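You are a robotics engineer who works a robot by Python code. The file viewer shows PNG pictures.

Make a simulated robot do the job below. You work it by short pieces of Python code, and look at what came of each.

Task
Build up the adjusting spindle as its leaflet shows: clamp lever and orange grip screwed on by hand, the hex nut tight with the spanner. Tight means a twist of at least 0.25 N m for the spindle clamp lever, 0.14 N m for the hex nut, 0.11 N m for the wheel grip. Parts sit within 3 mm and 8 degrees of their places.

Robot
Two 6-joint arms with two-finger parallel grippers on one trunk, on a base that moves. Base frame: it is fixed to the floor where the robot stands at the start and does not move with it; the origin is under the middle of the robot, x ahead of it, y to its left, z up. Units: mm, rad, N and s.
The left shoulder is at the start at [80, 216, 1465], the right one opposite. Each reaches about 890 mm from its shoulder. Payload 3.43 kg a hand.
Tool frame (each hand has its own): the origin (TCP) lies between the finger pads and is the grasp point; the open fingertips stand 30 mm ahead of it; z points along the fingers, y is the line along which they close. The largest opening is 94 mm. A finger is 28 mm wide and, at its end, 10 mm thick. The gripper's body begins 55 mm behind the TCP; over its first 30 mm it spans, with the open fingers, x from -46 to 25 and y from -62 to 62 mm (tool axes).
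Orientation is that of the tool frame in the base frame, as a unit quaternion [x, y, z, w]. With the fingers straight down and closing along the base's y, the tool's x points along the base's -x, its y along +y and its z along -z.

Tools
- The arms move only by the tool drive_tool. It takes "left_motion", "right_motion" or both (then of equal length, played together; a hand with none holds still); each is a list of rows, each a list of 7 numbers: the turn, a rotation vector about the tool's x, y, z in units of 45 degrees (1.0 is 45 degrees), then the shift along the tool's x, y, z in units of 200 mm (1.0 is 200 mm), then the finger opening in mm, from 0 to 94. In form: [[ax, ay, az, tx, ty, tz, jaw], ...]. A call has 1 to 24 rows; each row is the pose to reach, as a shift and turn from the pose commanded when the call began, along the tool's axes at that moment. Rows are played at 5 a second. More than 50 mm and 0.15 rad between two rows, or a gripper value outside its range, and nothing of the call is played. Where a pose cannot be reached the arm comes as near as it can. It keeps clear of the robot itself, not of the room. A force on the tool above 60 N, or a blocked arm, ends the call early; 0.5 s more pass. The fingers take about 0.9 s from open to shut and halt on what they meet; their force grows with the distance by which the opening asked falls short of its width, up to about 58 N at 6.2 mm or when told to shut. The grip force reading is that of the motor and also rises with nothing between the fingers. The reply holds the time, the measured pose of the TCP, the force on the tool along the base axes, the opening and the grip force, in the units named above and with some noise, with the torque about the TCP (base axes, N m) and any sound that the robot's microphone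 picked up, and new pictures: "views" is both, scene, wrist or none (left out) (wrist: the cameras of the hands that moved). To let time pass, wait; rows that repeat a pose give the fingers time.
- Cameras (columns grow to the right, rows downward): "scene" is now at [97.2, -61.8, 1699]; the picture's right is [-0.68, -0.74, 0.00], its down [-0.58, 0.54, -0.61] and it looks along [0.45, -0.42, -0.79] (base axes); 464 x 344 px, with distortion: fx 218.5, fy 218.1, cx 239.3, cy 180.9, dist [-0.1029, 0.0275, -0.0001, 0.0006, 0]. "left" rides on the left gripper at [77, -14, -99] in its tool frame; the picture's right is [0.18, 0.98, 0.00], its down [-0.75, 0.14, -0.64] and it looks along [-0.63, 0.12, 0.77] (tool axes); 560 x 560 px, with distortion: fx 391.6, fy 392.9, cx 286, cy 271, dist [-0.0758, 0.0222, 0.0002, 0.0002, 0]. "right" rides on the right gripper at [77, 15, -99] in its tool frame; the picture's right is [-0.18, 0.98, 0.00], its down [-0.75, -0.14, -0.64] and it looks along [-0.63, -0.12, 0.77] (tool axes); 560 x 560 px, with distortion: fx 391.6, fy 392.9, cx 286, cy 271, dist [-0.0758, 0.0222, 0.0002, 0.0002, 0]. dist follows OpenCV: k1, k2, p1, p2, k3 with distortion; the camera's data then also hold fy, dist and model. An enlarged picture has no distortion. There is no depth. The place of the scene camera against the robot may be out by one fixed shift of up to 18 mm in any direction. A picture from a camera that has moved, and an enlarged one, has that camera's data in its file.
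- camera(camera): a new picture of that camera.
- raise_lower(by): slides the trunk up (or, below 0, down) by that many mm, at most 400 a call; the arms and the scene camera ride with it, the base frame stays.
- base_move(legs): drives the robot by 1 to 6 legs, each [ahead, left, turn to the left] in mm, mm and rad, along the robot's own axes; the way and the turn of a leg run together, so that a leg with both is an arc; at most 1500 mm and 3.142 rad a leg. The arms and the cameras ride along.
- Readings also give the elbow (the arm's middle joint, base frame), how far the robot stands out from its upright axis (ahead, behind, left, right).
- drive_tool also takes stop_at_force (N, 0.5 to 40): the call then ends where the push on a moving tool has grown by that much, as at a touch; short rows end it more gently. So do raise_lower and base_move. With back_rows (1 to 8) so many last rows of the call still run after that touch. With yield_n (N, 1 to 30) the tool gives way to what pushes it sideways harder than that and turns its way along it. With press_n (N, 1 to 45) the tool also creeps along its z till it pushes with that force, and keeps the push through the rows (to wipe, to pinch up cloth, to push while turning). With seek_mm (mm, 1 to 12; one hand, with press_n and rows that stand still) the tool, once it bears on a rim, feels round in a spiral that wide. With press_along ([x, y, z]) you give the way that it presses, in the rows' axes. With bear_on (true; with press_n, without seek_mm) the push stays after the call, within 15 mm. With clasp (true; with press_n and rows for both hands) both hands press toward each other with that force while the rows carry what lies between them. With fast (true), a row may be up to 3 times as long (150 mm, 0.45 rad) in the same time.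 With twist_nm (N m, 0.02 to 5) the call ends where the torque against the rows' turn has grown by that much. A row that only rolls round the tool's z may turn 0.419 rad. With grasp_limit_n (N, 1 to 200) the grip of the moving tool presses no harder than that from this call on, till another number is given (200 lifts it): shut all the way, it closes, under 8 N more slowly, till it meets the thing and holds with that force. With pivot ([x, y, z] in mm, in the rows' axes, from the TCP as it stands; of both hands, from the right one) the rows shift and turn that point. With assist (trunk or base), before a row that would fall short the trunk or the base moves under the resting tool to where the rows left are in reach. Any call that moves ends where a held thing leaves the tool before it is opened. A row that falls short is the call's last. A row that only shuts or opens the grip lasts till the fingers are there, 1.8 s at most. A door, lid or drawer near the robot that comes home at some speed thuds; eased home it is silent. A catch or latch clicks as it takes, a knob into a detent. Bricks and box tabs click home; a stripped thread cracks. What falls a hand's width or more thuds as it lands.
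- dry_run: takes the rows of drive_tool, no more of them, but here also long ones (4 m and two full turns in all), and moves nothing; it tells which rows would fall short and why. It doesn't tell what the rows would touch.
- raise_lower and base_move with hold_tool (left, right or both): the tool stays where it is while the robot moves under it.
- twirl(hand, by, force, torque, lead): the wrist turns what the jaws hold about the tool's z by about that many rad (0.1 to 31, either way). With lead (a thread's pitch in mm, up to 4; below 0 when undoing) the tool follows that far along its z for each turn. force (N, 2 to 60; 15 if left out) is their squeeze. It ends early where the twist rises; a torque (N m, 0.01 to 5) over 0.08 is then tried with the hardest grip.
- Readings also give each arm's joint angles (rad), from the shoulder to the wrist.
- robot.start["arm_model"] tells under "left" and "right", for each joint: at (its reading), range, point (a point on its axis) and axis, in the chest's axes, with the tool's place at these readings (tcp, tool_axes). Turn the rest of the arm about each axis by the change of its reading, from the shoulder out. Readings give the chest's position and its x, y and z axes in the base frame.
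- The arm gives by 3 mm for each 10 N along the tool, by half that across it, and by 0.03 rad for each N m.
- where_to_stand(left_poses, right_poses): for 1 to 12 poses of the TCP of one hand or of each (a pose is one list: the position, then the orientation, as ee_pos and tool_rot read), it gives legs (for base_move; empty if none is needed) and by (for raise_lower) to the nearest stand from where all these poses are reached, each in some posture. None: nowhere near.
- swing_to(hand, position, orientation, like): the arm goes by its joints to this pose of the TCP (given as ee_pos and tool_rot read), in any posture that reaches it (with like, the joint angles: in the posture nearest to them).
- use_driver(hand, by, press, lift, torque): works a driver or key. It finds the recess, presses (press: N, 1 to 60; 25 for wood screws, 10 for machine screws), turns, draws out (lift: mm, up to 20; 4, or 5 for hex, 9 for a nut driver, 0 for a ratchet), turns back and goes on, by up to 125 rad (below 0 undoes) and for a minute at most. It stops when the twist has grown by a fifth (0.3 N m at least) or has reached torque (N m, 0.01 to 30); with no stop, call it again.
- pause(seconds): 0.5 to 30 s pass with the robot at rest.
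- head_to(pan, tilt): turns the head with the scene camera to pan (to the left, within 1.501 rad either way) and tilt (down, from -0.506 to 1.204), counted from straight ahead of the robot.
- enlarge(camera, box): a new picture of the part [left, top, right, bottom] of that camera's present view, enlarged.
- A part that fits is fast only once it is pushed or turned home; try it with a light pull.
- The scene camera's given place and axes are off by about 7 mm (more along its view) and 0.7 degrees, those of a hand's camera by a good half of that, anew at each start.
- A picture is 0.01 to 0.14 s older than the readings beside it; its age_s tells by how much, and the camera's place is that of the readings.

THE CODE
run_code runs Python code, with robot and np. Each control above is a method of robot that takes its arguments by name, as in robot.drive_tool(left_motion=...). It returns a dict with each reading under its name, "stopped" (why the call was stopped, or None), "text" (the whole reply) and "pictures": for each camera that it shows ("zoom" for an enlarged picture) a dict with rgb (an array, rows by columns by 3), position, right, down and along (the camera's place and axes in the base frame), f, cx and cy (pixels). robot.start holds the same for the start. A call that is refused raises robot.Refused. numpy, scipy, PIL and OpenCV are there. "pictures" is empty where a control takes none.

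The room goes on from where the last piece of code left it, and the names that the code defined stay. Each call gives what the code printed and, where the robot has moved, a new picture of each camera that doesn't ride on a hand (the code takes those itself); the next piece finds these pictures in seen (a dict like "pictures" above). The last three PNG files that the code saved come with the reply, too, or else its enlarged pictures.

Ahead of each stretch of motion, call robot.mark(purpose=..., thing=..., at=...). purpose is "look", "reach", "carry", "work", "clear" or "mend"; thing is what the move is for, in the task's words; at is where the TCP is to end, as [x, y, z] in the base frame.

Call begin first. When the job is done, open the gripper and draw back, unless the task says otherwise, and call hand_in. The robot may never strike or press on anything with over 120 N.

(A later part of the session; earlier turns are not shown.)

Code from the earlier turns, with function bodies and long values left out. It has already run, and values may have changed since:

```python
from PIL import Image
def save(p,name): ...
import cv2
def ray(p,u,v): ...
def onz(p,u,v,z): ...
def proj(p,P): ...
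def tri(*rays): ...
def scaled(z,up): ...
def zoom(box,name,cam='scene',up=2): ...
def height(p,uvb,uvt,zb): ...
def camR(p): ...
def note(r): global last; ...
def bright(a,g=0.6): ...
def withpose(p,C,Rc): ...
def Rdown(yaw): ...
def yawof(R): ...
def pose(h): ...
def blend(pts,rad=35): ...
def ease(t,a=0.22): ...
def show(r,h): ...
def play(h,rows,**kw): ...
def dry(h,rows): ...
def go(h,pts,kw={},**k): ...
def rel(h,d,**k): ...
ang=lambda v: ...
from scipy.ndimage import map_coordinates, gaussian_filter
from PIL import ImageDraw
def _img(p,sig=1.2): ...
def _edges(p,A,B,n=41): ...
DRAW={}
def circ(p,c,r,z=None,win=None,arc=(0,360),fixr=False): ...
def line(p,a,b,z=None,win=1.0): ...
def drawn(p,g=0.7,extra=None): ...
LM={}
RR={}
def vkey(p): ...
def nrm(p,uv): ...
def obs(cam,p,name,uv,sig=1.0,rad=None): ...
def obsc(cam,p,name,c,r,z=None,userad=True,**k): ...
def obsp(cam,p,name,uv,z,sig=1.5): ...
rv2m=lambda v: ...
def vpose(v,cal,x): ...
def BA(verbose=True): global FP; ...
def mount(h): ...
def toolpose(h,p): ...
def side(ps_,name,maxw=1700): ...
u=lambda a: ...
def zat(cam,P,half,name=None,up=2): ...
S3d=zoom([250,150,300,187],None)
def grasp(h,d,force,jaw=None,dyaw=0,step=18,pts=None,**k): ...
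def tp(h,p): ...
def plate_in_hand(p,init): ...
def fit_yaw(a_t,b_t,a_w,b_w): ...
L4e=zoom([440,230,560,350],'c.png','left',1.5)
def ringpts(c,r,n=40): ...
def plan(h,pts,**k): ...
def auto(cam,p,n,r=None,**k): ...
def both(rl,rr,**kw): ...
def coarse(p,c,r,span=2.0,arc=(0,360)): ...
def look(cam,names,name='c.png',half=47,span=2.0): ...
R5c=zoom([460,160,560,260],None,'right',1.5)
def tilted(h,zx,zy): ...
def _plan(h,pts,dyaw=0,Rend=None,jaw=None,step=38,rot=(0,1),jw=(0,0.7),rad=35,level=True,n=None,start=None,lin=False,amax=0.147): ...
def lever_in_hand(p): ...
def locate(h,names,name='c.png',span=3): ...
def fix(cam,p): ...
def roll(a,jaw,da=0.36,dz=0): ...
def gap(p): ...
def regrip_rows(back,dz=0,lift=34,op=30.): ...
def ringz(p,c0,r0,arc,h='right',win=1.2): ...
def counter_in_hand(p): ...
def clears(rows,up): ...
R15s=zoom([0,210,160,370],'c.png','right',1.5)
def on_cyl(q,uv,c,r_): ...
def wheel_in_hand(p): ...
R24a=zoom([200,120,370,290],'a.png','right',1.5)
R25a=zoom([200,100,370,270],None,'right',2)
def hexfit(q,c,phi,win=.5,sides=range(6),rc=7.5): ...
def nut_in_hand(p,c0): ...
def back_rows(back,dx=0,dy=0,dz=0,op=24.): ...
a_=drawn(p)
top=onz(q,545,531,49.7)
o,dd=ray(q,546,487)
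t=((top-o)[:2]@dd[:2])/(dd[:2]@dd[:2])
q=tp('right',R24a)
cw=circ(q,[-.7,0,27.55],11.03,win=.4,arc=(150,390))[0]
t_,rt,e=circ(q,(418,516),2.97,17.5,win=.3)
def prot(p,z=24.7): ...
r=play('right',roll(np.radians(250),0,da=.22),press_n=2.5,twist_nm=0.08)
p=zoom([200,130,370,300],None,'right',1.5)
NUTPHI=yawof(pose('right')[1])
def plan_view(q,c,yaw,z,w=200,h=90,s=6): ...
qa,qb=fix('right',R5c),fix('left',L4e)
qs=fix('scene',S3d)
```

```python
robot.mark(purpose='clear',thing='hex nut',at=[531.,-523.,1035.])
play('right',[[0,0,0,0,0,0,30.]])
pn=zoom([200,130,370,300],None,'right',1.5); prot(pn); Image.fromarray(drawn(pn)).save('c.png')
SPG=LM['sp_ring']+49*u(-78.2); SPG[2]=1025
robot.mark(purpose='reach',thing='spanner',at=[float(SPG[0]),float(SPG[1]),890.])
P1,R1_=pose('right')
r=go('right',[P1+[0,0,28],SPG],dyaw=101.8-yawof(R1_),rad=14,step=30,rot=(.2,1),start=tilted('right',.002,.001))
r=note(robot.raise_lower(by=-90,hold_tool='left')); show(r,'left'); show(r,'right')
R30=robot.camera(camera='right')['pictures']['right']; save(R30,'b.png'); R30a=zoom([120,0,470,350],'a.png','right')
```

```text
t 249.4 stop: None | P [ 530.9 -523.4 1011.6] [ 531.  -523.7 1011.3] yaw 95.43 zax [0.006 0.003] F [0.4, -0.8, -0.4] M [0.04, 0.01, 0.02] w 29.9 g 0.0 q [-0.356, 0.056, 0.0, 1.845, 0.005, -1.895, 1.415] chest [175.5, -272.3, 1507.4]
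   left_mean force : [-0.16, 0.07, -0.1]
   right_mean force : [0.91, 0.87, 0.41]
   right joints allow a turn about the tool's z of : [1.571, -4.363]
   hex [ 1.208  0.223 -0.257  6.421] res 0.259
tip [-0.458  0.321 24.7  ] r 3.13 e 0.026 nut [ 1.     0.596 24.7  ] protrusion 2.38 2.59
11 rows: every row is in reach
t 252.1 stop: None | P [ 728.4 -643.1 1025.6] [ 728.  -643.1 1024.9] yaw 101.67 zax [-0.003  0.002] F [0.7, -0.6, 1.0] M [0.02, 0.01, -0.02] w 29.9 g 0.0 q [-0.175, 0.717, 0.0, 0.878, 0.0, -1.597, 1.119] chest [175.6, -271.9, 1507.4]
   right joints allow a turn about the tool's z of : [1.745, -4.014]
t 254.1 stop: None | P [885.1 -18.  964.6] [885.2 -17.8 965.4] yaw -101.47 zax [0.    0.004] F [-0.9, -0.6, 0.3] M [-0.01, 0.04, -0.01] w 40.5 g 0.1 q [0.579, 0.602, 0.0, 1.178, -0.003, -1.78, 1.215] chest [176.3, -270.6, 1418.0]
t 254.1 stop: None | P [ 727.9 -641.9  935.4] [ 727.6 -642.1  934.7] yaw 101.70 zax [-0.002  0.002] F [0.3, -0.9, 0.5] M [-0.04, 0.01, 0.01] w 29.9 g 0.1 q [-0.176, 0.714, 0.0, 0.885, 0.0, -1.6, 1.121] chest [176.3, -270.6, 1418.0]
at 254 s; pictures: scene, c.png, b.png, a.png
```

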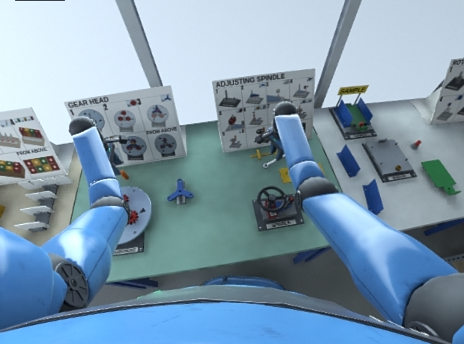

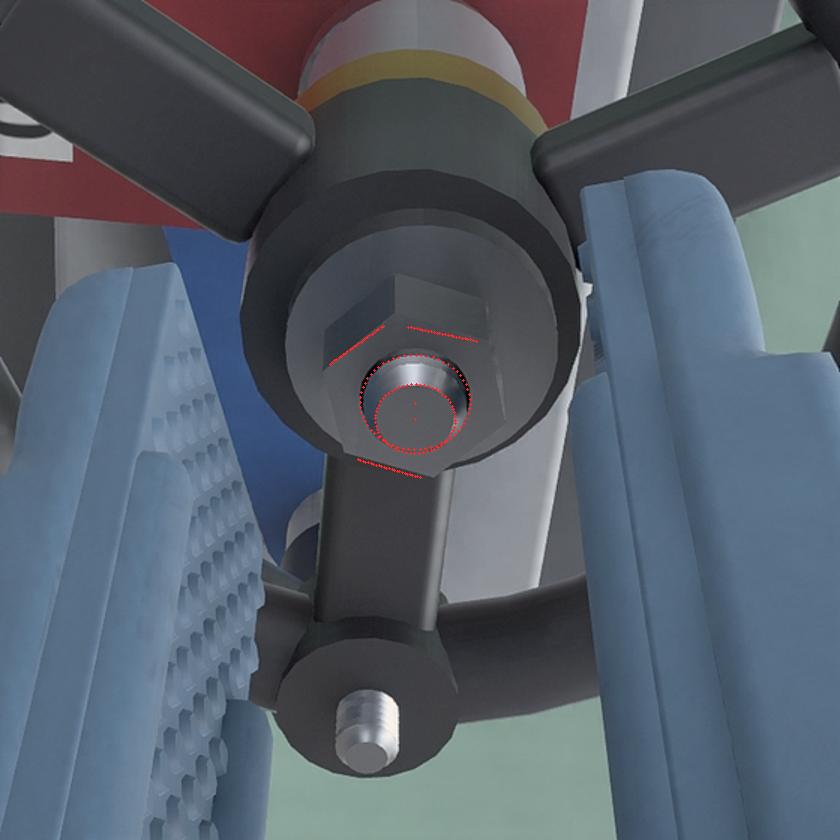

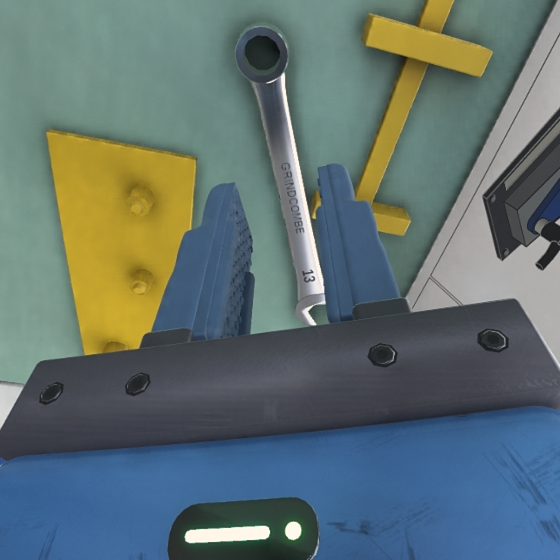

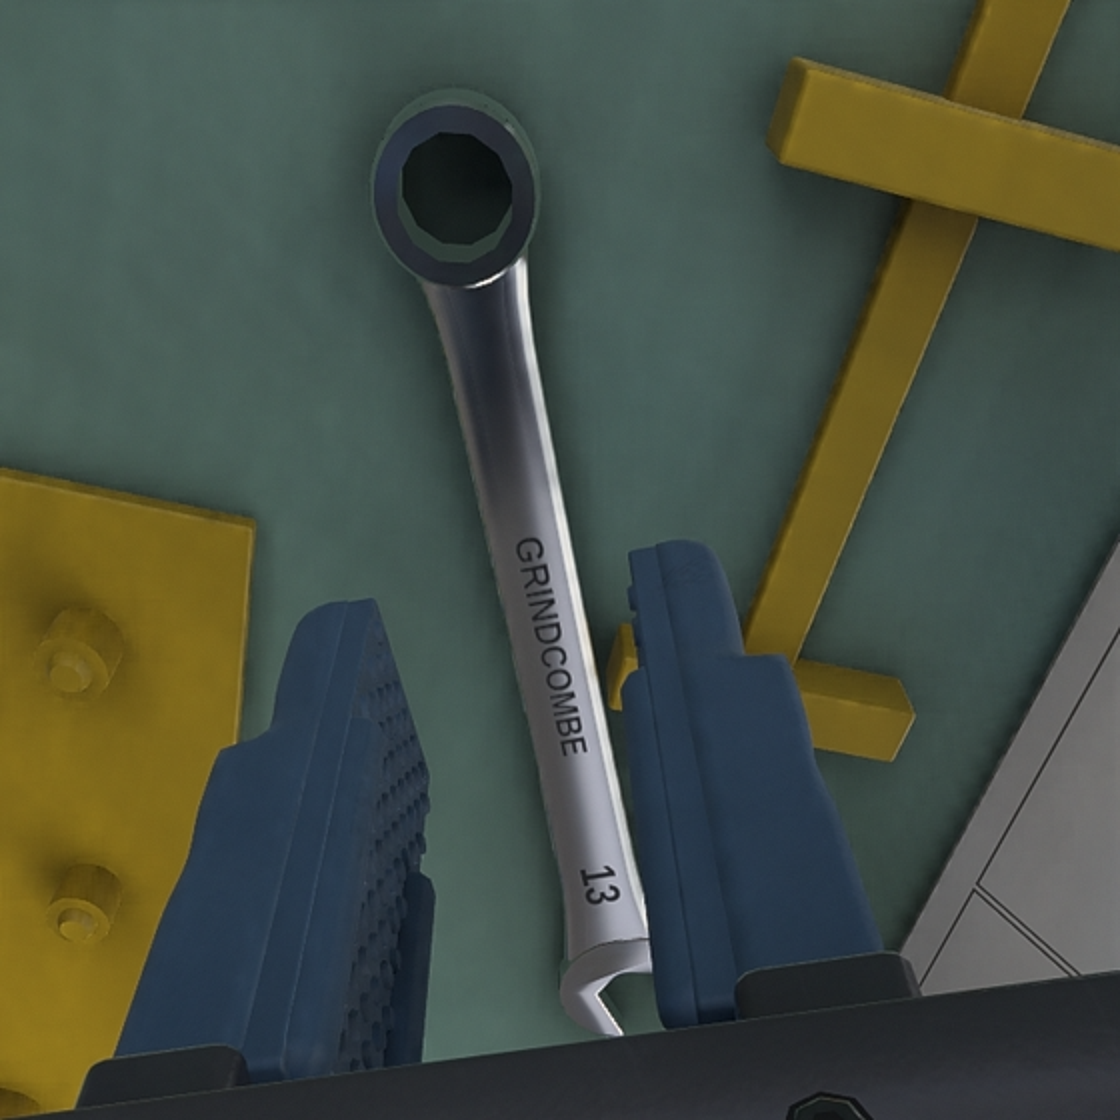

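```python
q=tp('right',pn)
ch=ringz(pn,onz(q,411,322,35.5),13.97,(-100,100),'right',.6); cw=ringz(pn,onz(q,421,340,32.5),11.03,(-120,130),'right',.5)
ct=circ(q,(416,418),2.99,22,win=.25,fixr=True)[0]; print('tip@22',ct)
for z in (31,32): print(z,[onz(q,*uv,z)-7.505*u(a) for uv,a in [((396,274),0),((484,291),60),((326,324),-60)]])
RR['sp_ring']=7.6; R30r=zat('right',LM['sp_ring'],50,None,1.5); obsc('right',R30r,'sp_ring',proj(fix('right',R30r),coarse(fix('right',R30r),LM['sp_ring'],7.5,2.5)),7.5,868.4,win=.4,userad=False)
look('right',['peg1'],None,span=2.5)
R30j=zoom([270,245,364,339],None,'right',1.5); R30t=zoom([240,150,334,244],None,'right',1.5)
BA(['sp_ring','peg1'])
side([drawn(R30r),drawn(R30j)],'a.png')
J0=LM['sp_ring']+140*u(-78.2)
Image.fromarray(np.hstack([plan_view(fix(h,p_),J0,-78.2,865.8,w=56,h=44,s=10) for h,p_ in [('right',R5c),('left',L4e),('right',R30j)]])).save('b.png')
```

```text
ring r 13.97 [ 1.513  0.277 35.447] e 0.024
   ring r 11.03 [ 1.302  1.119 34.941] e 0.027
tip@22 [ 1.315  0.611 22.   ]
31 [array([ 1.438,  0.614, 31.   ]), array([ 2.433,  0.584, 31.   ]), array([ 1.971,  0.79 , 31.   ])]
32 [array([ 0.926,  0.498, 32.   ]), array([ 1.901,  0.517, 32.   ]), array([ 1.435,  0.628, 32.   ])]
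   sp_ring [ 716.702 -594.878  868.4  ] r 7.06 e 0.040
   peg1 r 2.39 e 0.020 moved [11.3 -3.6]
cost 46.2 n 141 bad [] fing max 1.8 FP [13.726  0.749]
left mount [  74.47   -13.363 -101.509] rot [-5.61  -3.91  -2.249] sd [0.191 0.215 0.44 ] [1.26  1.113 0.819]
right mount [  77.921   16.179 -103.875] rot [-4.257 -1.963  5.757] sd [0.245 0.245 0.456] [1.47  1.405 0.948]
  sp_ring [ 717.6  -595.66  868.28] sd [0.4 0.3 0.6] r 7.60
  peg1 [ 655.4  -661.46  875.91] sd [0.3 0.3 0.5] r 2.40
at 254 s; pictures: a.png, b.png
```

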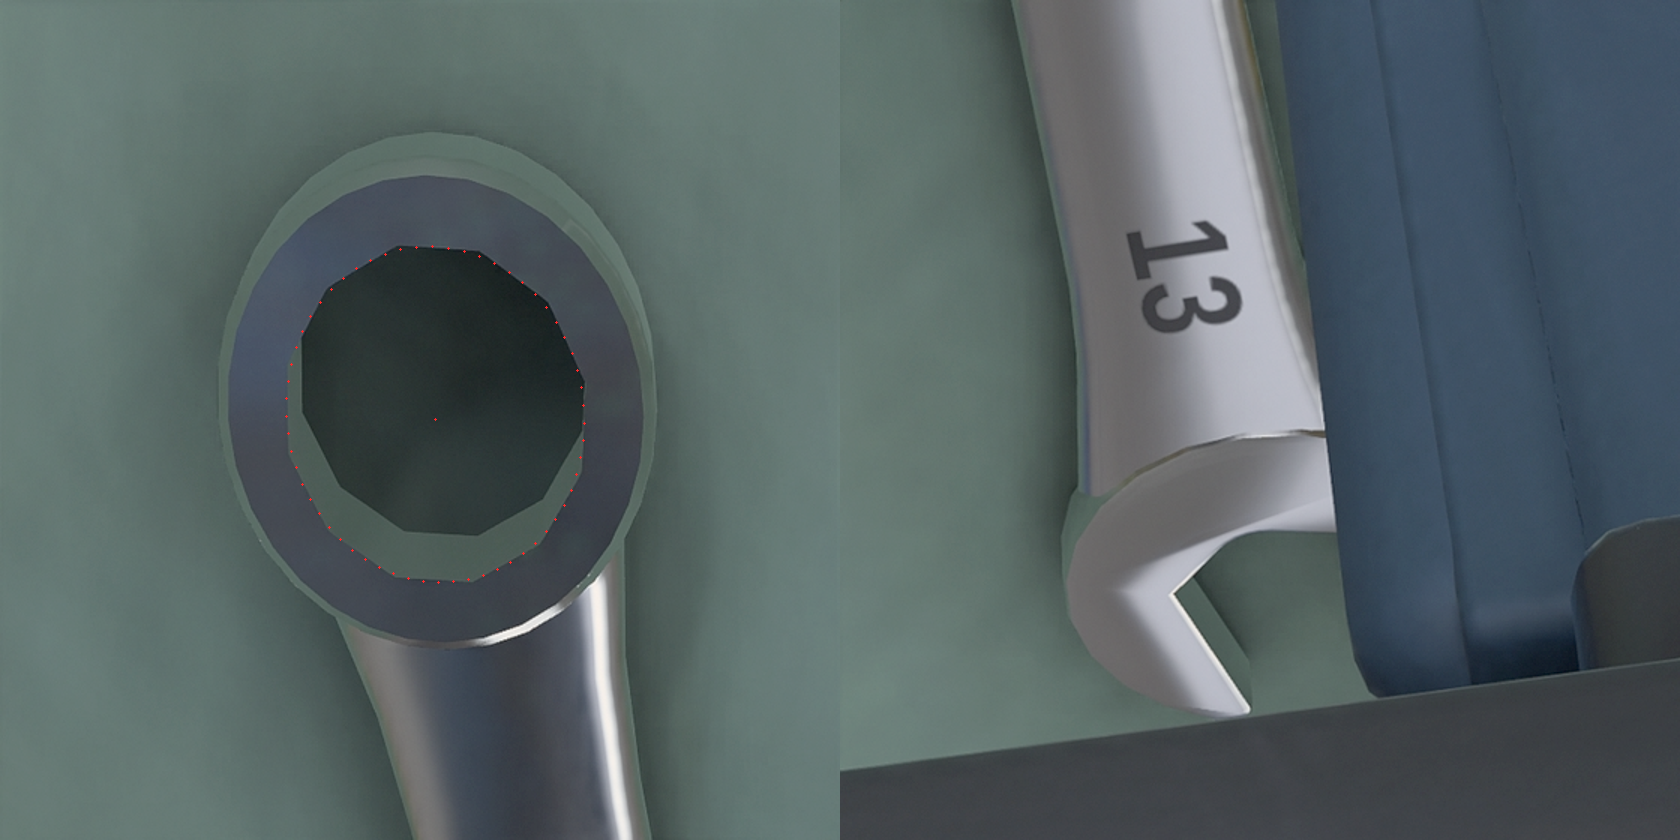

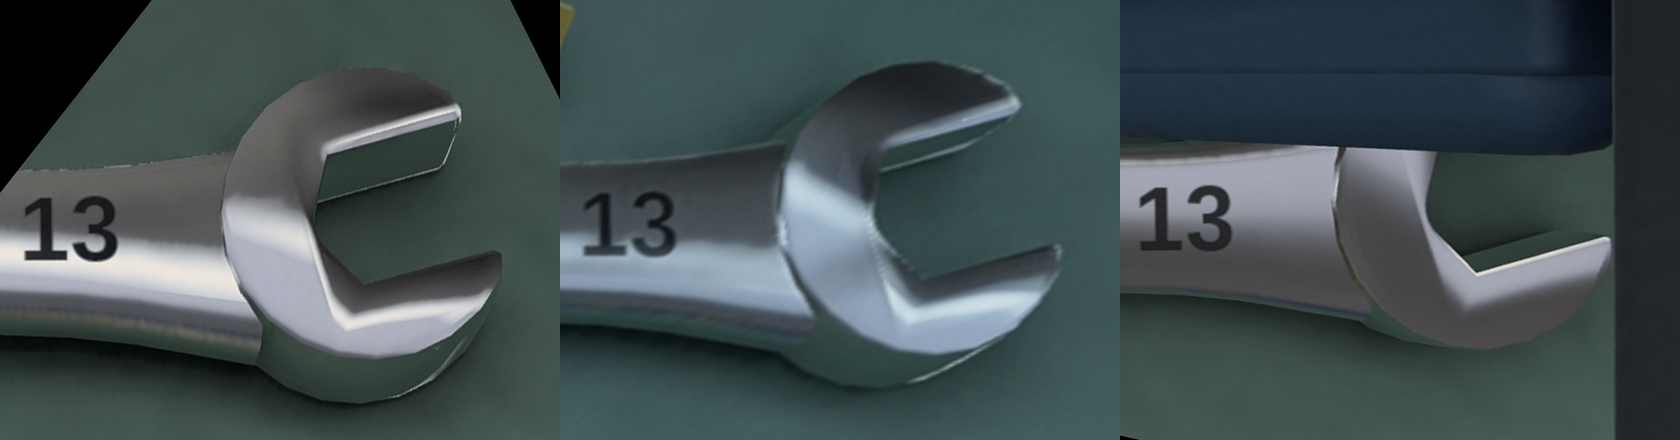

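```python
q=fix('right',R30a); print('bar corner',(onz(q,622,624,859.5)-LM['sp_ring'])@u(-78.2))
a=line(q,(470,440),(545,770),862.8,win=1.2); b=line(q,(552,440),(617,770),863,win=1.2); ax=ang(a[1]+b[1]-a[0]-b[0]); print(ang(a[1]-a[0]),ang(b[1]-b[0]),ax,[round(float((x-LM['sp_ring'])@u(-78.2+90)),2) for x in (*a,*b)])
P,R=toolpose('right',R30a); SPG=LM['sp_ring']+48*u(-78.2); d=SPG-P; print(d,yawof(R))
r=rel('right',[[d[0],d[1],-20],[d[0],d[1],887.5-P[2]]],jaw=22,dyaw=101.8-yawof(R),step=6,rad=10,kw=dict(stop_at_force=3))
assert r['right_ee_pos'][2]<892
r=play('right',[[0,0,0,0,0,0,0.]],grasp_limit_n=58); SP_PICK=pose('right')
R31a=zoom([120,0,470,350],'a.png','right')
```

```text
bar corner 67.82634854180529
-78.45675095158299 -77.63601984137009 -78.04608643388553 [-6.53, -6.8, 6.12, 6.72]
[  0.628  -0.187 -66.037] 101.76091273267429
11 rows: every row is in reach
t 257.1 stop: stopped in row 11 (right hand): the force on the tool changed by as much as was asked; the commanded pose now lies on the row's line, as far along as the tool got | P [ 727.5 -642.9  890. ] [ 728.  -642.9  889.9] yaw 101.76 zax [ 0.003 -0.001] F [0.2, -0.1, 0.2] M [-0.05, 0.02, 0.05] w 23.6 g 0.1 q [-0.176, 0.754, 0.0, 0.667, -0.002, -1.419, 1.121] chest [176.4, -270.6, 1417.9]
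   right joints allow a turn about the tool's z of : [1.745, -4.014]
   stopped in row 11 (right hand) : the force on the tool changed by as much as was asked; the commanded pose now lies on the row's line, as far along as the tool got
t 257.9 stop: None | P [ 727.7 -643.   889.9] [ 728.2 -643.   889.9] yaw 101.76 zax [ 0.001 -0.001] F [-0.3, -0.5, 0.6] M [-0.08, -0.01, -0.01] w 12.0 g 58.0 q [-0.176, 0.757, 0.0, 0.661, -0.002, -1.417, 1.121] chest [176.3, -270.6, 1418.0]
   left_mean force : [0.14, -0.17, -0.2]
   right_mean force : [-0.71, -0.05, 0.99]
   right joints allow a turn about the tool's z of : [1.745, -4.014]
at 258 s; pictures: scene, a.png
```

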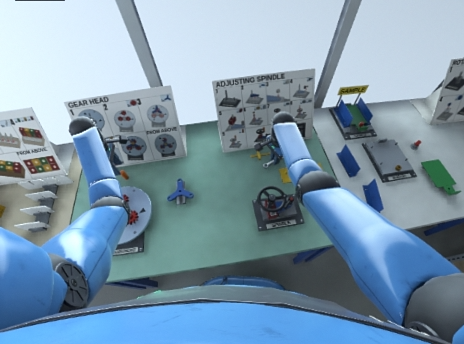

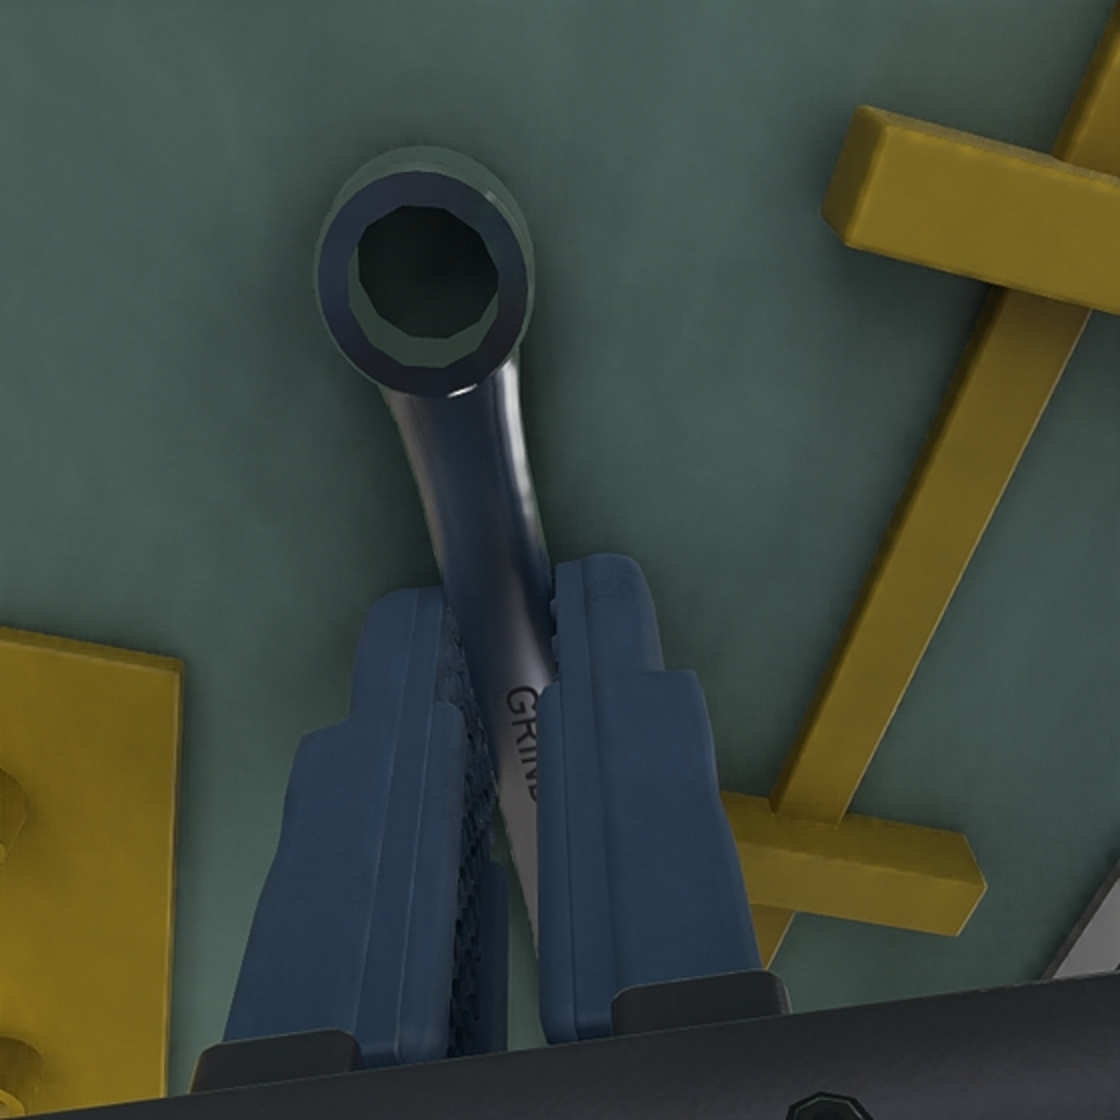

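```python
def span_in_hand(name):
    a=zoom([205,45,305,145],None,'right',1.5); b=zoom([240,200,340,300],None,'right',1.5); q=tp('right',a)
    c=ringz(a,coarse(q,[48,0,21.6],7.06,2),7.06,(0,360),'right',.4)
    A,B=line(tp('right',b),[-20,-6.6,26.8],[-42,-6.7,27],win=.9); print('   edge',A,B)
    side([drawn(a),drawn(b)],name); return c,a,b
c0,SA0,SB0=span_in_hand('a.png')
robot.mark(purpose='carry',thing='spanner',at=[612.,-587.,1010.5])
r=note(robot.raise_lower(by=90)); show(r,'right')
c1,SA1,SB1=span_in_hand('b.png')
```

```text
ring r 7.06 [49.425  0.433 17.761] e 0.036
   edge [-19.999  -6.758  26.8  ] [-41.998  -7.103  27.   ]
t 259.6 stop: None | P [ 728.3 -641.4  980.3] [ 727.7 -642.4  980.3] yaw 101.79 zax [ 0.003 -0.002] F [0.7, 0.4, -0.2] M [-0.01, 0.05, -0.01] w 12.0 g 58.2 q [-0.176, 0.756, 0.0, 0.665, 0.0, -1.417, 1.121] chest [176.9, -271.4, 1508.1]
   ring r 7.06 [49.443  0.432 17.707] e 0.041
   edge [-20.002  -6.332  26.8  ] [-41.999  -6.893  27.   ]
at 260 s; pictures: scene, a.png, b.png
```

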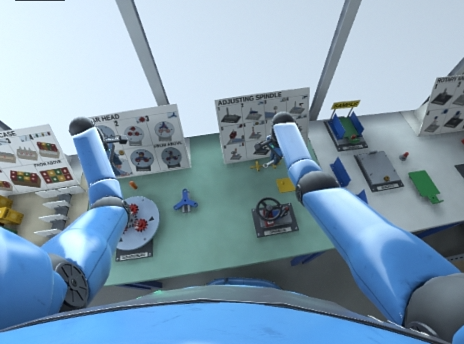

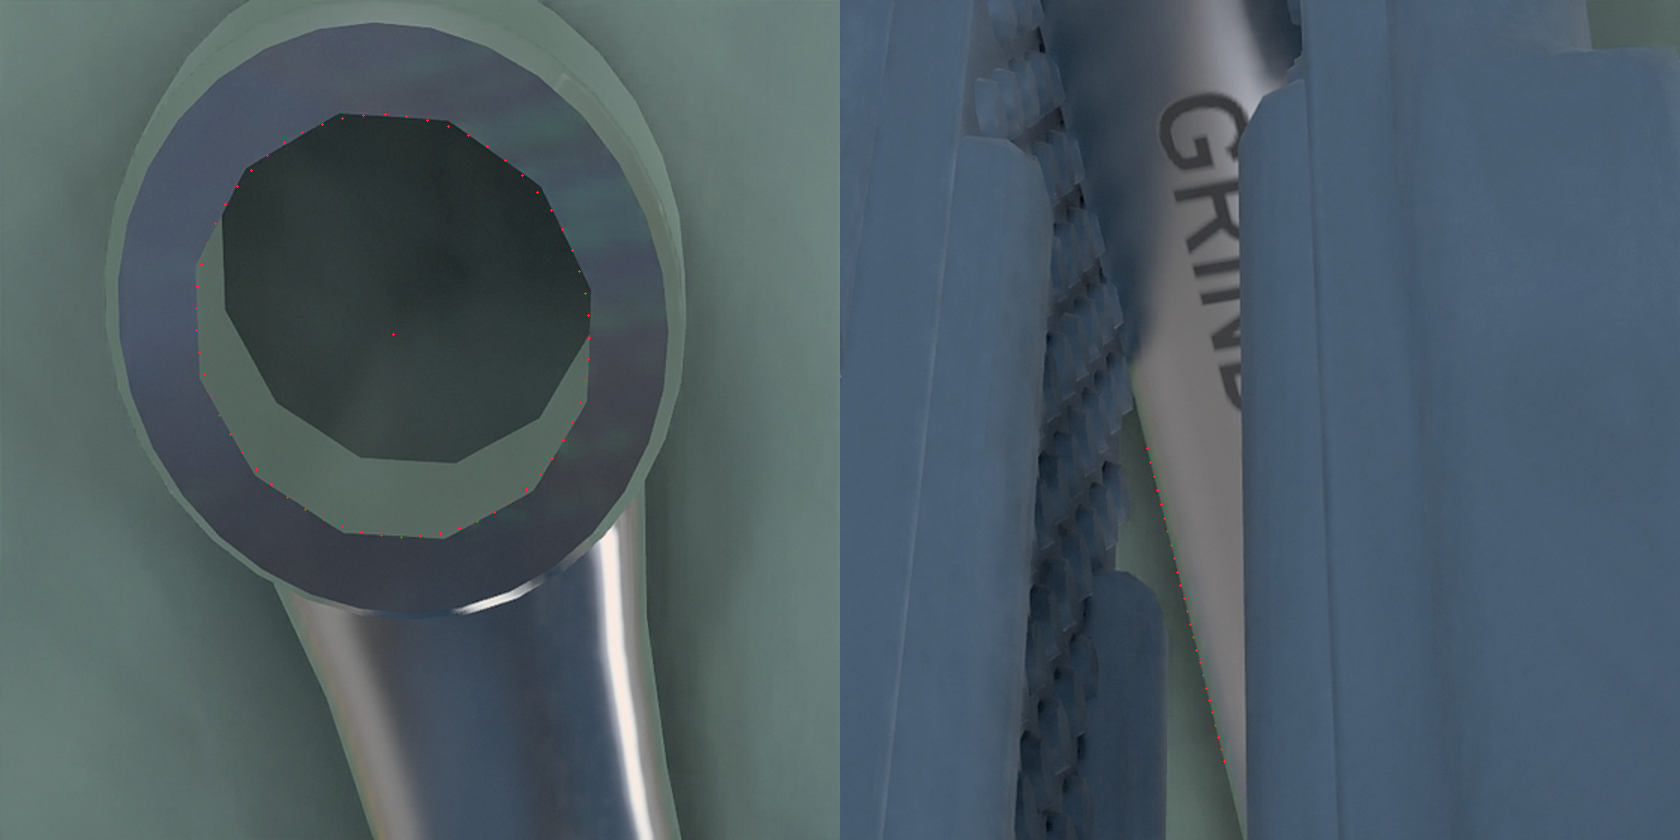

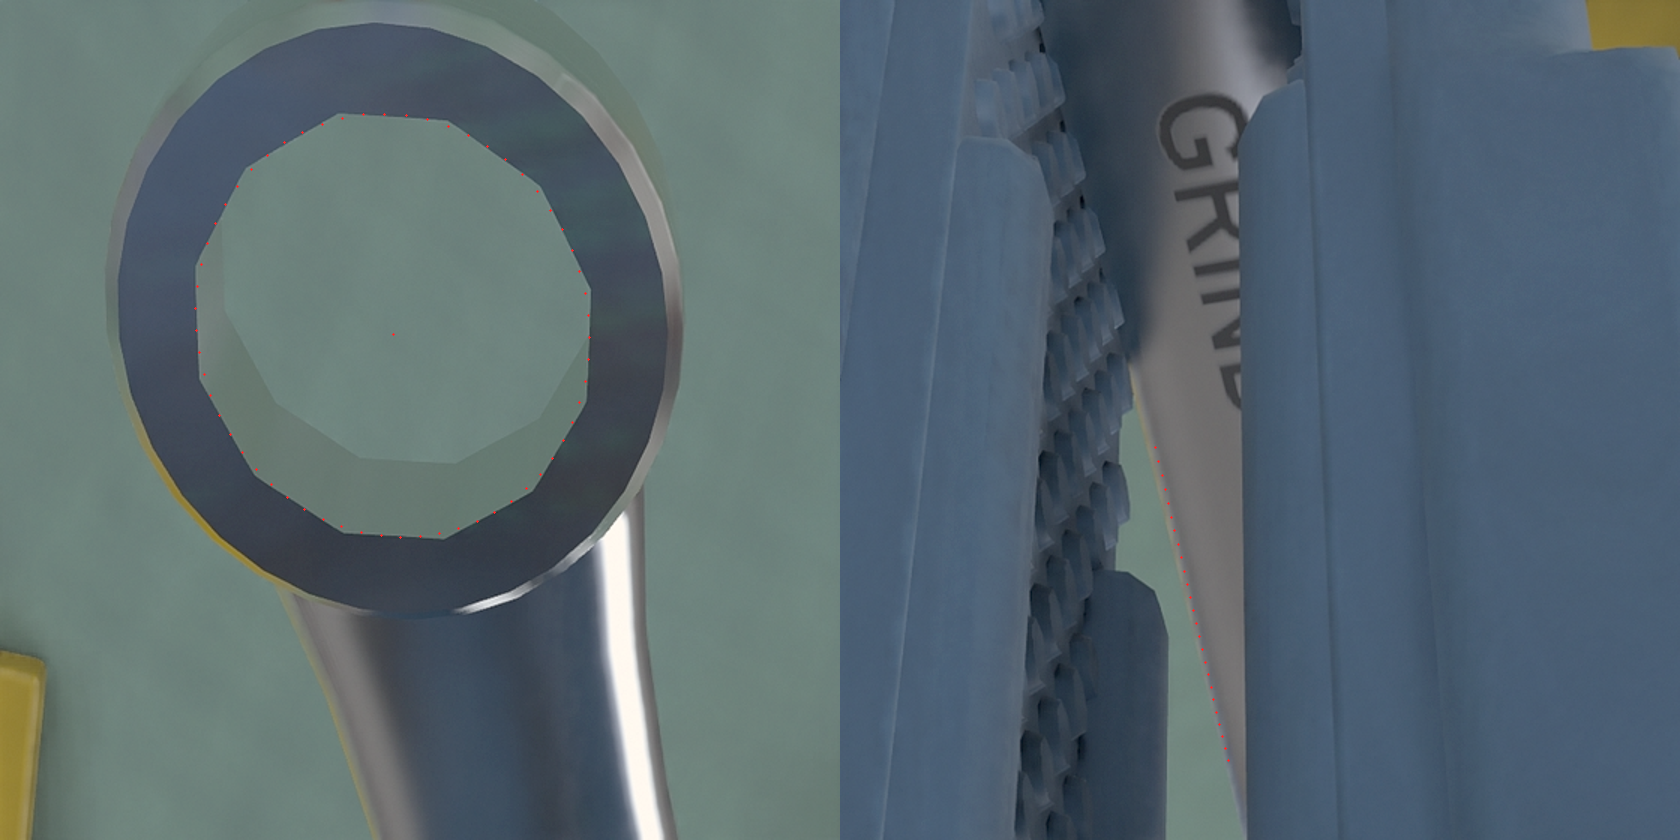

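```python
J=np.array([-103.0,2.1,27.9]); NUT=np.r_[LM['tip'][:2],982.4]; ys=320.2; jd=u(ys-165)
T=NUT-22*jd-Rdown(ys)@J; print(T)
P0,R0=pose('right')
rows=plan('right',[P0+[-25,10,42],T+[8,-4,18]],dyaw=198,lin=True,rad=25,n=24); assert dry('right',rows); r=play('right',rows)
r=go('right',[T],dyaw=ys-yawof(pose('right')[1])%360,step=10,rot=(0,.8))
R32=robot.camera(camera='right')['pictures']['right']; save(R32,'b.png')
def nutview(name,up=2):
    p=robot.camera(camera='scene')['pictures']['scene']; uu,vv=proj(fix('scene',p),NUT); z=zoom([uu-20,vv-15,uu+20,vv+15],None,'scene',up); 
    if name: Image.fromarray(bright(z['rgb'],.8)).save(name)
    return z
SN=nutview('a.png')
```

```text
[ 631.269 -596.189 1010.3  ]
24 rows: every row is in reach
t 264.7 stop: None | P [ 639.2 -601.3 1029.6] [ 639.5 -601.1 1029.4] yaw -59.94 zax [-0.001  0.004] F [-0.3, -0.2, -1.2] M [-0.02, 0.0, 0.02] w 12.0 g 57.7 q [-0.211, 0.389, 0.0, 1.445, 0.003, -1.834, -2.304] chest [177.0, -271.3, 1508.2]
   right joints allow a turn about the tool's z of : [5.236, -0.698]
4 rows: every row is in reach
t 265.9 stop: None | P [ 631.1 -596.  1008.9] [ 631.  -596.2 1009.3] yaw -39.97 zax [-0.001  0.004] F [0.2, 0.2, -1.4] M [0.0, 0.0, -0.03] w 12.0 g 58.3 q [-0.22, 0.356, 0.0, 1.433, 0.002, -1.791, -2.646] chest [176.7, -271.4, 1508.2]
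   right joints allow a turn about the tool's z of : [5.585, -0.349]
at 266 s; pictures: scene, b.png, a.png
```

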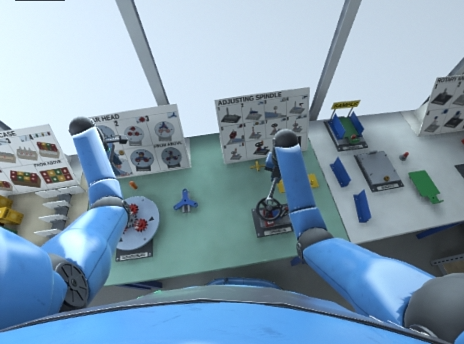

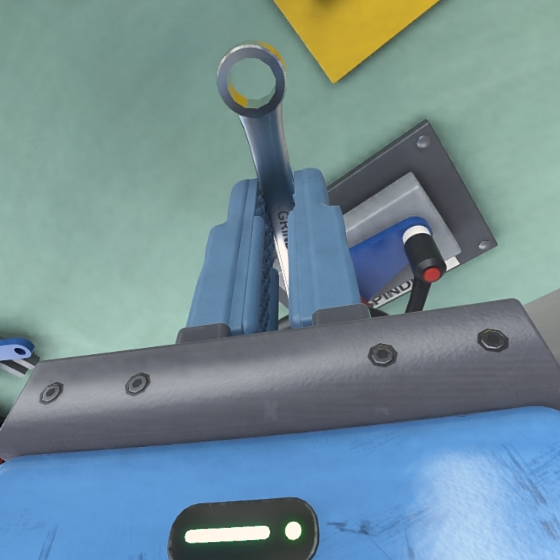

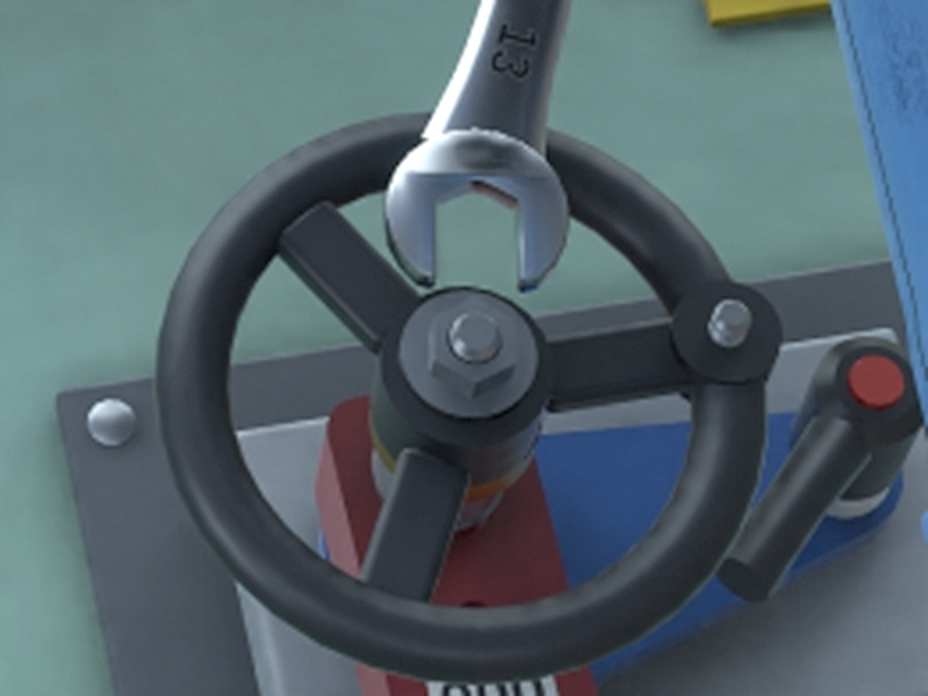

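```python
P,R=locate('right',['rivFR','rivNR'],'c.png'); Jw=P+R@J; nl=np.cross([0,0,1],jd); print('jaw',Jw,'along',(NUT-Jw)@jd,'lat',(NUT-Jw)@nl)
def scene_at_tip(z,uv):
    q=fix('scene',z); c=onz(q,*uv,LM['tip'][2]); q['position']=q['position']+LM['tip']-c; return q
q=scene_at_tip(SN,(477,331.5))
def jawpts(Jw,a):
    d=u(a); n=u(a+90); z=np.array([0,0,2.65]); return np.array([Jw+z+s*6.75*n+t*d for s in(-1,1) for t in np.linspace(-5,8.7,9)]+[Jw+z-8.1*d])
hexp=np.array([np.r_[NUT[:2],985.4]+7.5*u(35.3+60*i) for i in range(6)])
big=scaled(q,2); a=drawn(big,extra=np.r_[jawpts(Jw,yawof(R)-165),hexp,ringpts(LM['tip'],2.97,16)]); Image.fromarray(a[200:950,650:1300]).save('a.png')
```

```text
rivFR r 4.42 e 0.032 moved [-8.9 -0.4]
   rivNR r 4.41 e 0.033 moved [-8.5  0.6]
located [ 630.36 -596.91 1009.73] yaw -39.93 [-0.002  0.004] res [0.3 0.4]
jaw [ 549.972 -532.318  982.219] along 21.443742675878514 lat -0.7495182796721714
at 266 s; pictures: c.png, a.png
```

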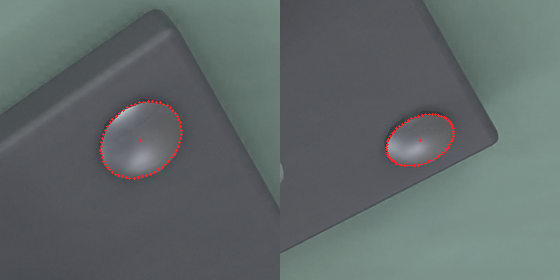

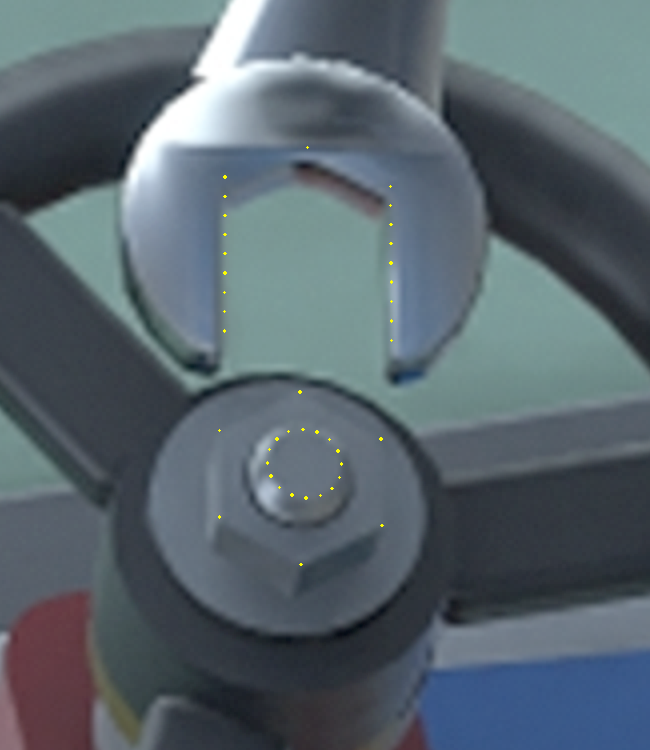

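```python
robot.mark(purpose='work',thing='hex nut',at=[611.,-587.,1010.])
r=rel('right',[4*jd-.65*nl,21.6*jd-.65*nl],step=3,rad=3,kw=dict(stop_at_force=4))
P,R=locate('right',['rivFR','rivNR'],'c.png'); Jw=P+R@J; print('jaw',Jw,'along',(NUT-Jw)@jd,'lat',(NUT-Jw)@nl,'pivot',R.T@(NUT-P))
SN=nutview('a.png')
```

```text
10 rows: every row is in reach
t 267.7 stop: stopped in row 7 (right hand): the force on the tool changed by as much as was asked; the commanded pose now lies on the row's line, as far along as the tool got | P [ 623.4 -591.1 1010.4] [ 623.3 -591.4 1009.8] yaw -39.84 zax [ 0.004 -0.002] F [2.8, -1.9, -0.5] M [-0.06, -0.12, 0.02] w 12.0 g 57.7 q [-0.227, 0.328, 0.0, 1.478, -0.002, -1.801, -2.641] chest [176.8, -271.4, 1508.2]
   right joints allow a turn about the tool's z of : [5.585, -0.349]
   stopped in row 7 (right hand) : the force on the tool changed by as much as was asked; the commanded pose now lies on the row's line, as far along as the tool got
   rivFR r 4.41 e 0.027 moved [-9.5 -7.2]
   rivNR r 4.39 e 0.039 moved [-9.5 -6.3]
located [ 622.08 -591.97 1009.6 ] yaw -39.78 [ 0.002 -0.002] res [0.2 0.5]
jaw [ 541.645 -527.745  981.367] along 11.966665325717775 lat -0.09049391800678484 pivot [-114.58     5.105   26.83 ]
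at 268 s; pictures: scene, c.png, a.png
```

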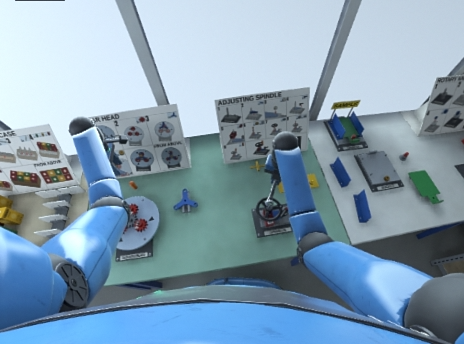

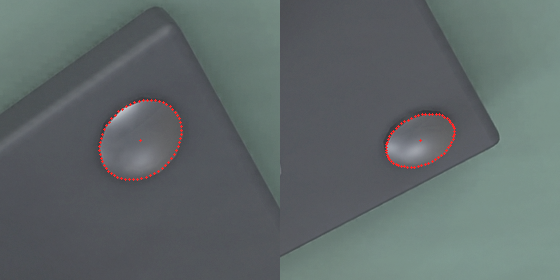

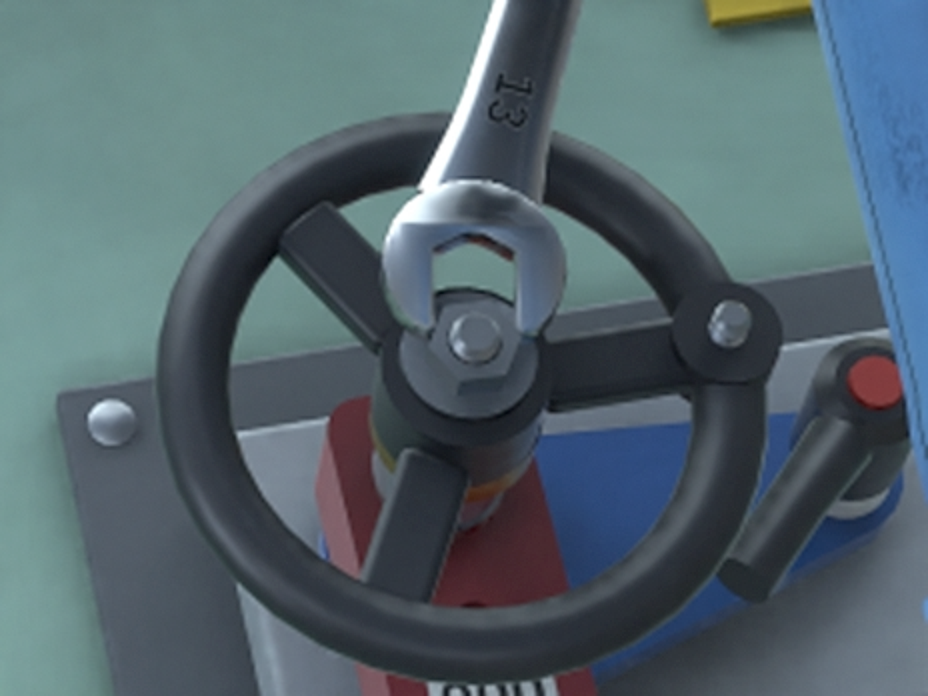

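```python
def nutplan(name,zz=985,yaw=-25+90):
    zs=[nutview(None,2) for i in range(1)]; q=fix('scene',zs[0]); c=coarse(q,LM['tip'],2.97,3); c=circ(q,c,2.97,win=.4,fixr=True)[0]; DRAW.clear()
    q['position']=q['position']+LM['tip']-c
    im=plan_view(q,NUT,yaw-180,zz,w=44,h=44,s=20); im=Image.fromarray(np.clip((im.astype(float)-30)*1.7,0,255).astype('uint8')); dr=ImageDraw.Draw(im); dr.ellipse([437,437,443,443],fill=(255,255,0)); im.save(name); return q
q=nutplan('a.png')
```

```text
at 268 s; pictures: a.png
```

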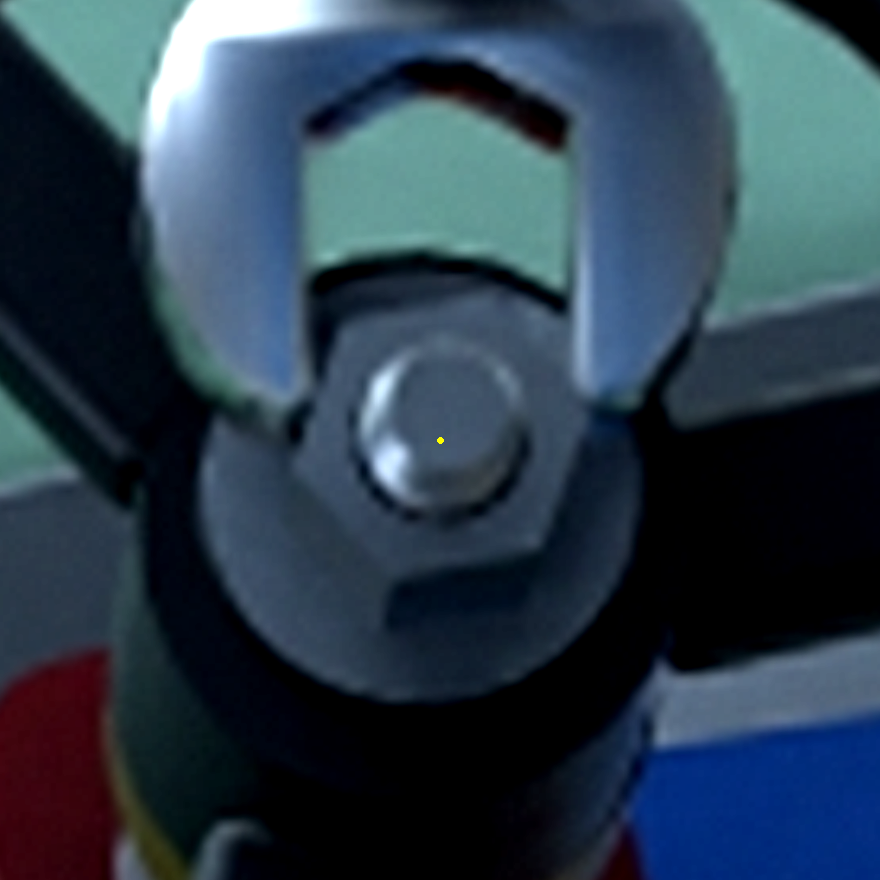

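```python
robot.mark(purpose='mend',thing='hex nut',at=[595.,-605.,1010.])
J=J+1.1*np.array([np.cos(np.radians(165)),np.sin(np.radians(165)),0])
def jaw_rows(steps,P,R):
    """steps: (yaw change, distance short of the nut, sideways offset, dz)"""
    y0=yawof(R); R0=Rdown(y0); J0=P+R@J; rows=[]
    for dy,ds,lat,dz in steps:
        a=y0+dy-165; Jn=NUT-ds*u(a)+lat*u(a+90); Jn[2]=J0[2]+dz
        d=(Jn-Rdown(y0+dy)@J)-(J0-R0@J)
        rows.append([0,0,float(-dy/45),*[float(x) for x in R0.T@d/200],0.])
    return rows
rows=jaw_rows([(0,12.2,.1,.4),(-4,12.3,.3,.7),(-8,12.3,.6,.7),(-11,12.3,.8,.7)],P,R); print(np.array(rows)[:,2:6]*[45,200,200,200])
r=play('right',rows); q=nutplan('a.png',yaw=65-11)
P,R=locate('right',['rivFR','rivNR'],'c.png'); Jw=P+R@J; jd=u(yawof(R)-165); nl=u(yawof(R)-75); print('jaw',Jw,'along',(NUT-Jw)@jd,'offset',(Jw-NUT)@nl)
```

```text
[[ 0.     1.289 -0.34  -0.4  ]
 [ 4.     1.523  7.933 -0.7  ]
 [ 8.     1.08  16.323 -0.7  ]
 [11.     0.348 22.561 -0.7  ]]
t 268.8 stop: None | P [ 607.3 -608.5 1010.1] [ 607.4 -608.6 1010.1] yaw -51.19 zax [0.005 0.002] F [1.5, 0.7, -0.6] M [0.04, -0.09, -0.15] w 12.0 g 58.2 q [-0.182, 0.295, 0.0, 1.525, 0.003, -1.817, -2.487] chest [177.0, -271.5, 1508.2]
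   right joints allow a turn about the tool's z of : [5.411, -0.524]
   rivFR r 4.42 e 0.036 moved [-4.7  0.8]
   rivNR r 4.42 e 0.025 moved [-6.6  1.1]
located [ 607.08 -609.05 1010.15] yaw -51.17 [0.004 0.002] res [0.1 0.5]
jaw [ 540.086 -529.432  982.114] along 11.48617320427611 offset 0.010848438233498703
at 269 s; pictures: scene, a.png, c.png
```

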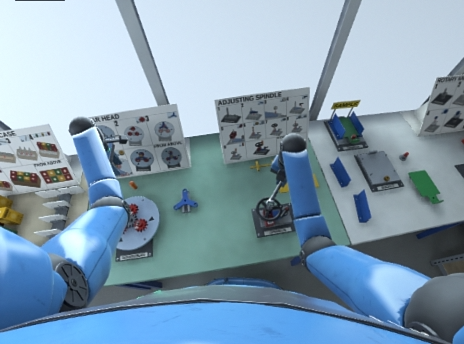

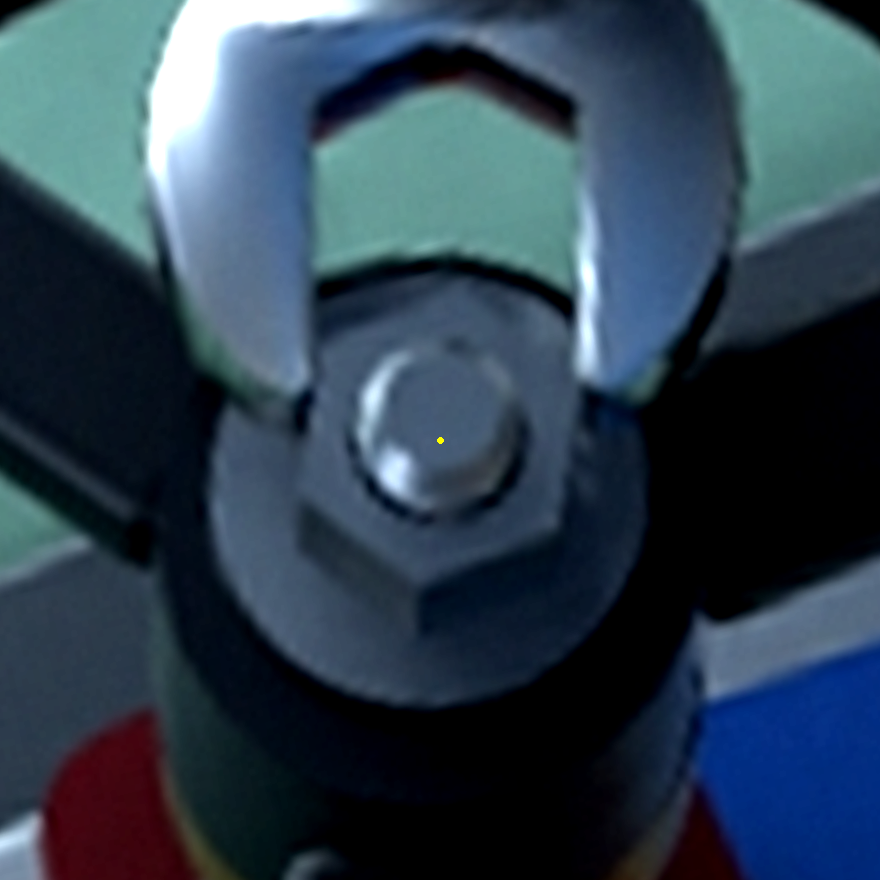

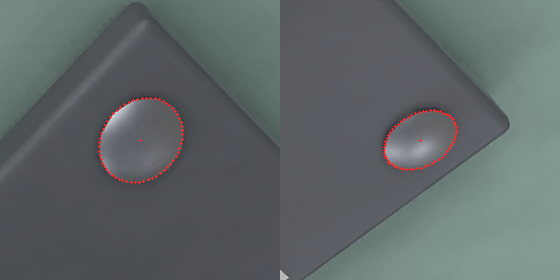

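```python
robot.mark(purpose='work',thing='hex nut',at=[592.,-605.,1010.])
rows=jaw_rows([(-1,10.8,0,0),(-2,9.8,0,0),(-3,8.5,-.1,0),(-4,6.5,-.2,0),(-4,4,-.3,0),(-4,2,-.4,0),(-4,0.3,-.4,0)],P,R)
r=play('right',rows,stop_at_force=8)
P,R=locate('right',['rivFR','rivNR'],'c.png'); Jw=P+R@J; jd=u(yawof(R)-165); nl=u(yawof(R)-75); print('jaw',Jw,'along',(NUT-Jw)@jd,'offset',(Jw-NUT)@nl,'pivot',R.T@(NUT-P))
q=nutplan('a.png',yaw=yawof(R)+105)
```

```text
t 270.9 stop: None | P [ 594.3 -607.1 1009.2] [ 593.4 -606.6 1009. ] yaw -54.72 zax [0.003 0.002] F [1.7, 0.7, -0.5] M [0.0, -0.07, -0.15] w 12.0 g 58.0 q [-0.18, 0.258, 0.0, 1.58, 0.003, -1.834, -2.426] chest [177.1, -271.2, 1508.2]
   right joints allow a turn about the tool's z of : [5.411, -0.524]
   rivFR r 4.41 e 0.029 moved [ 0.7 -1.3]
   rivNR r 4.41 e 0.034 moved [-3.3 -3.9]
located [ 592.49 -606.05 1008.97] yaw -54.68 [0.002 0.002] res [0.5 0.8]
jaw [ 530.424 -522.456  981.166] along -0.4241316996714689 offset 0.1089116505847058 pivot [-103.682    2.166   26.666]
at 271 s; pictures: scene, c.png, a.png
```

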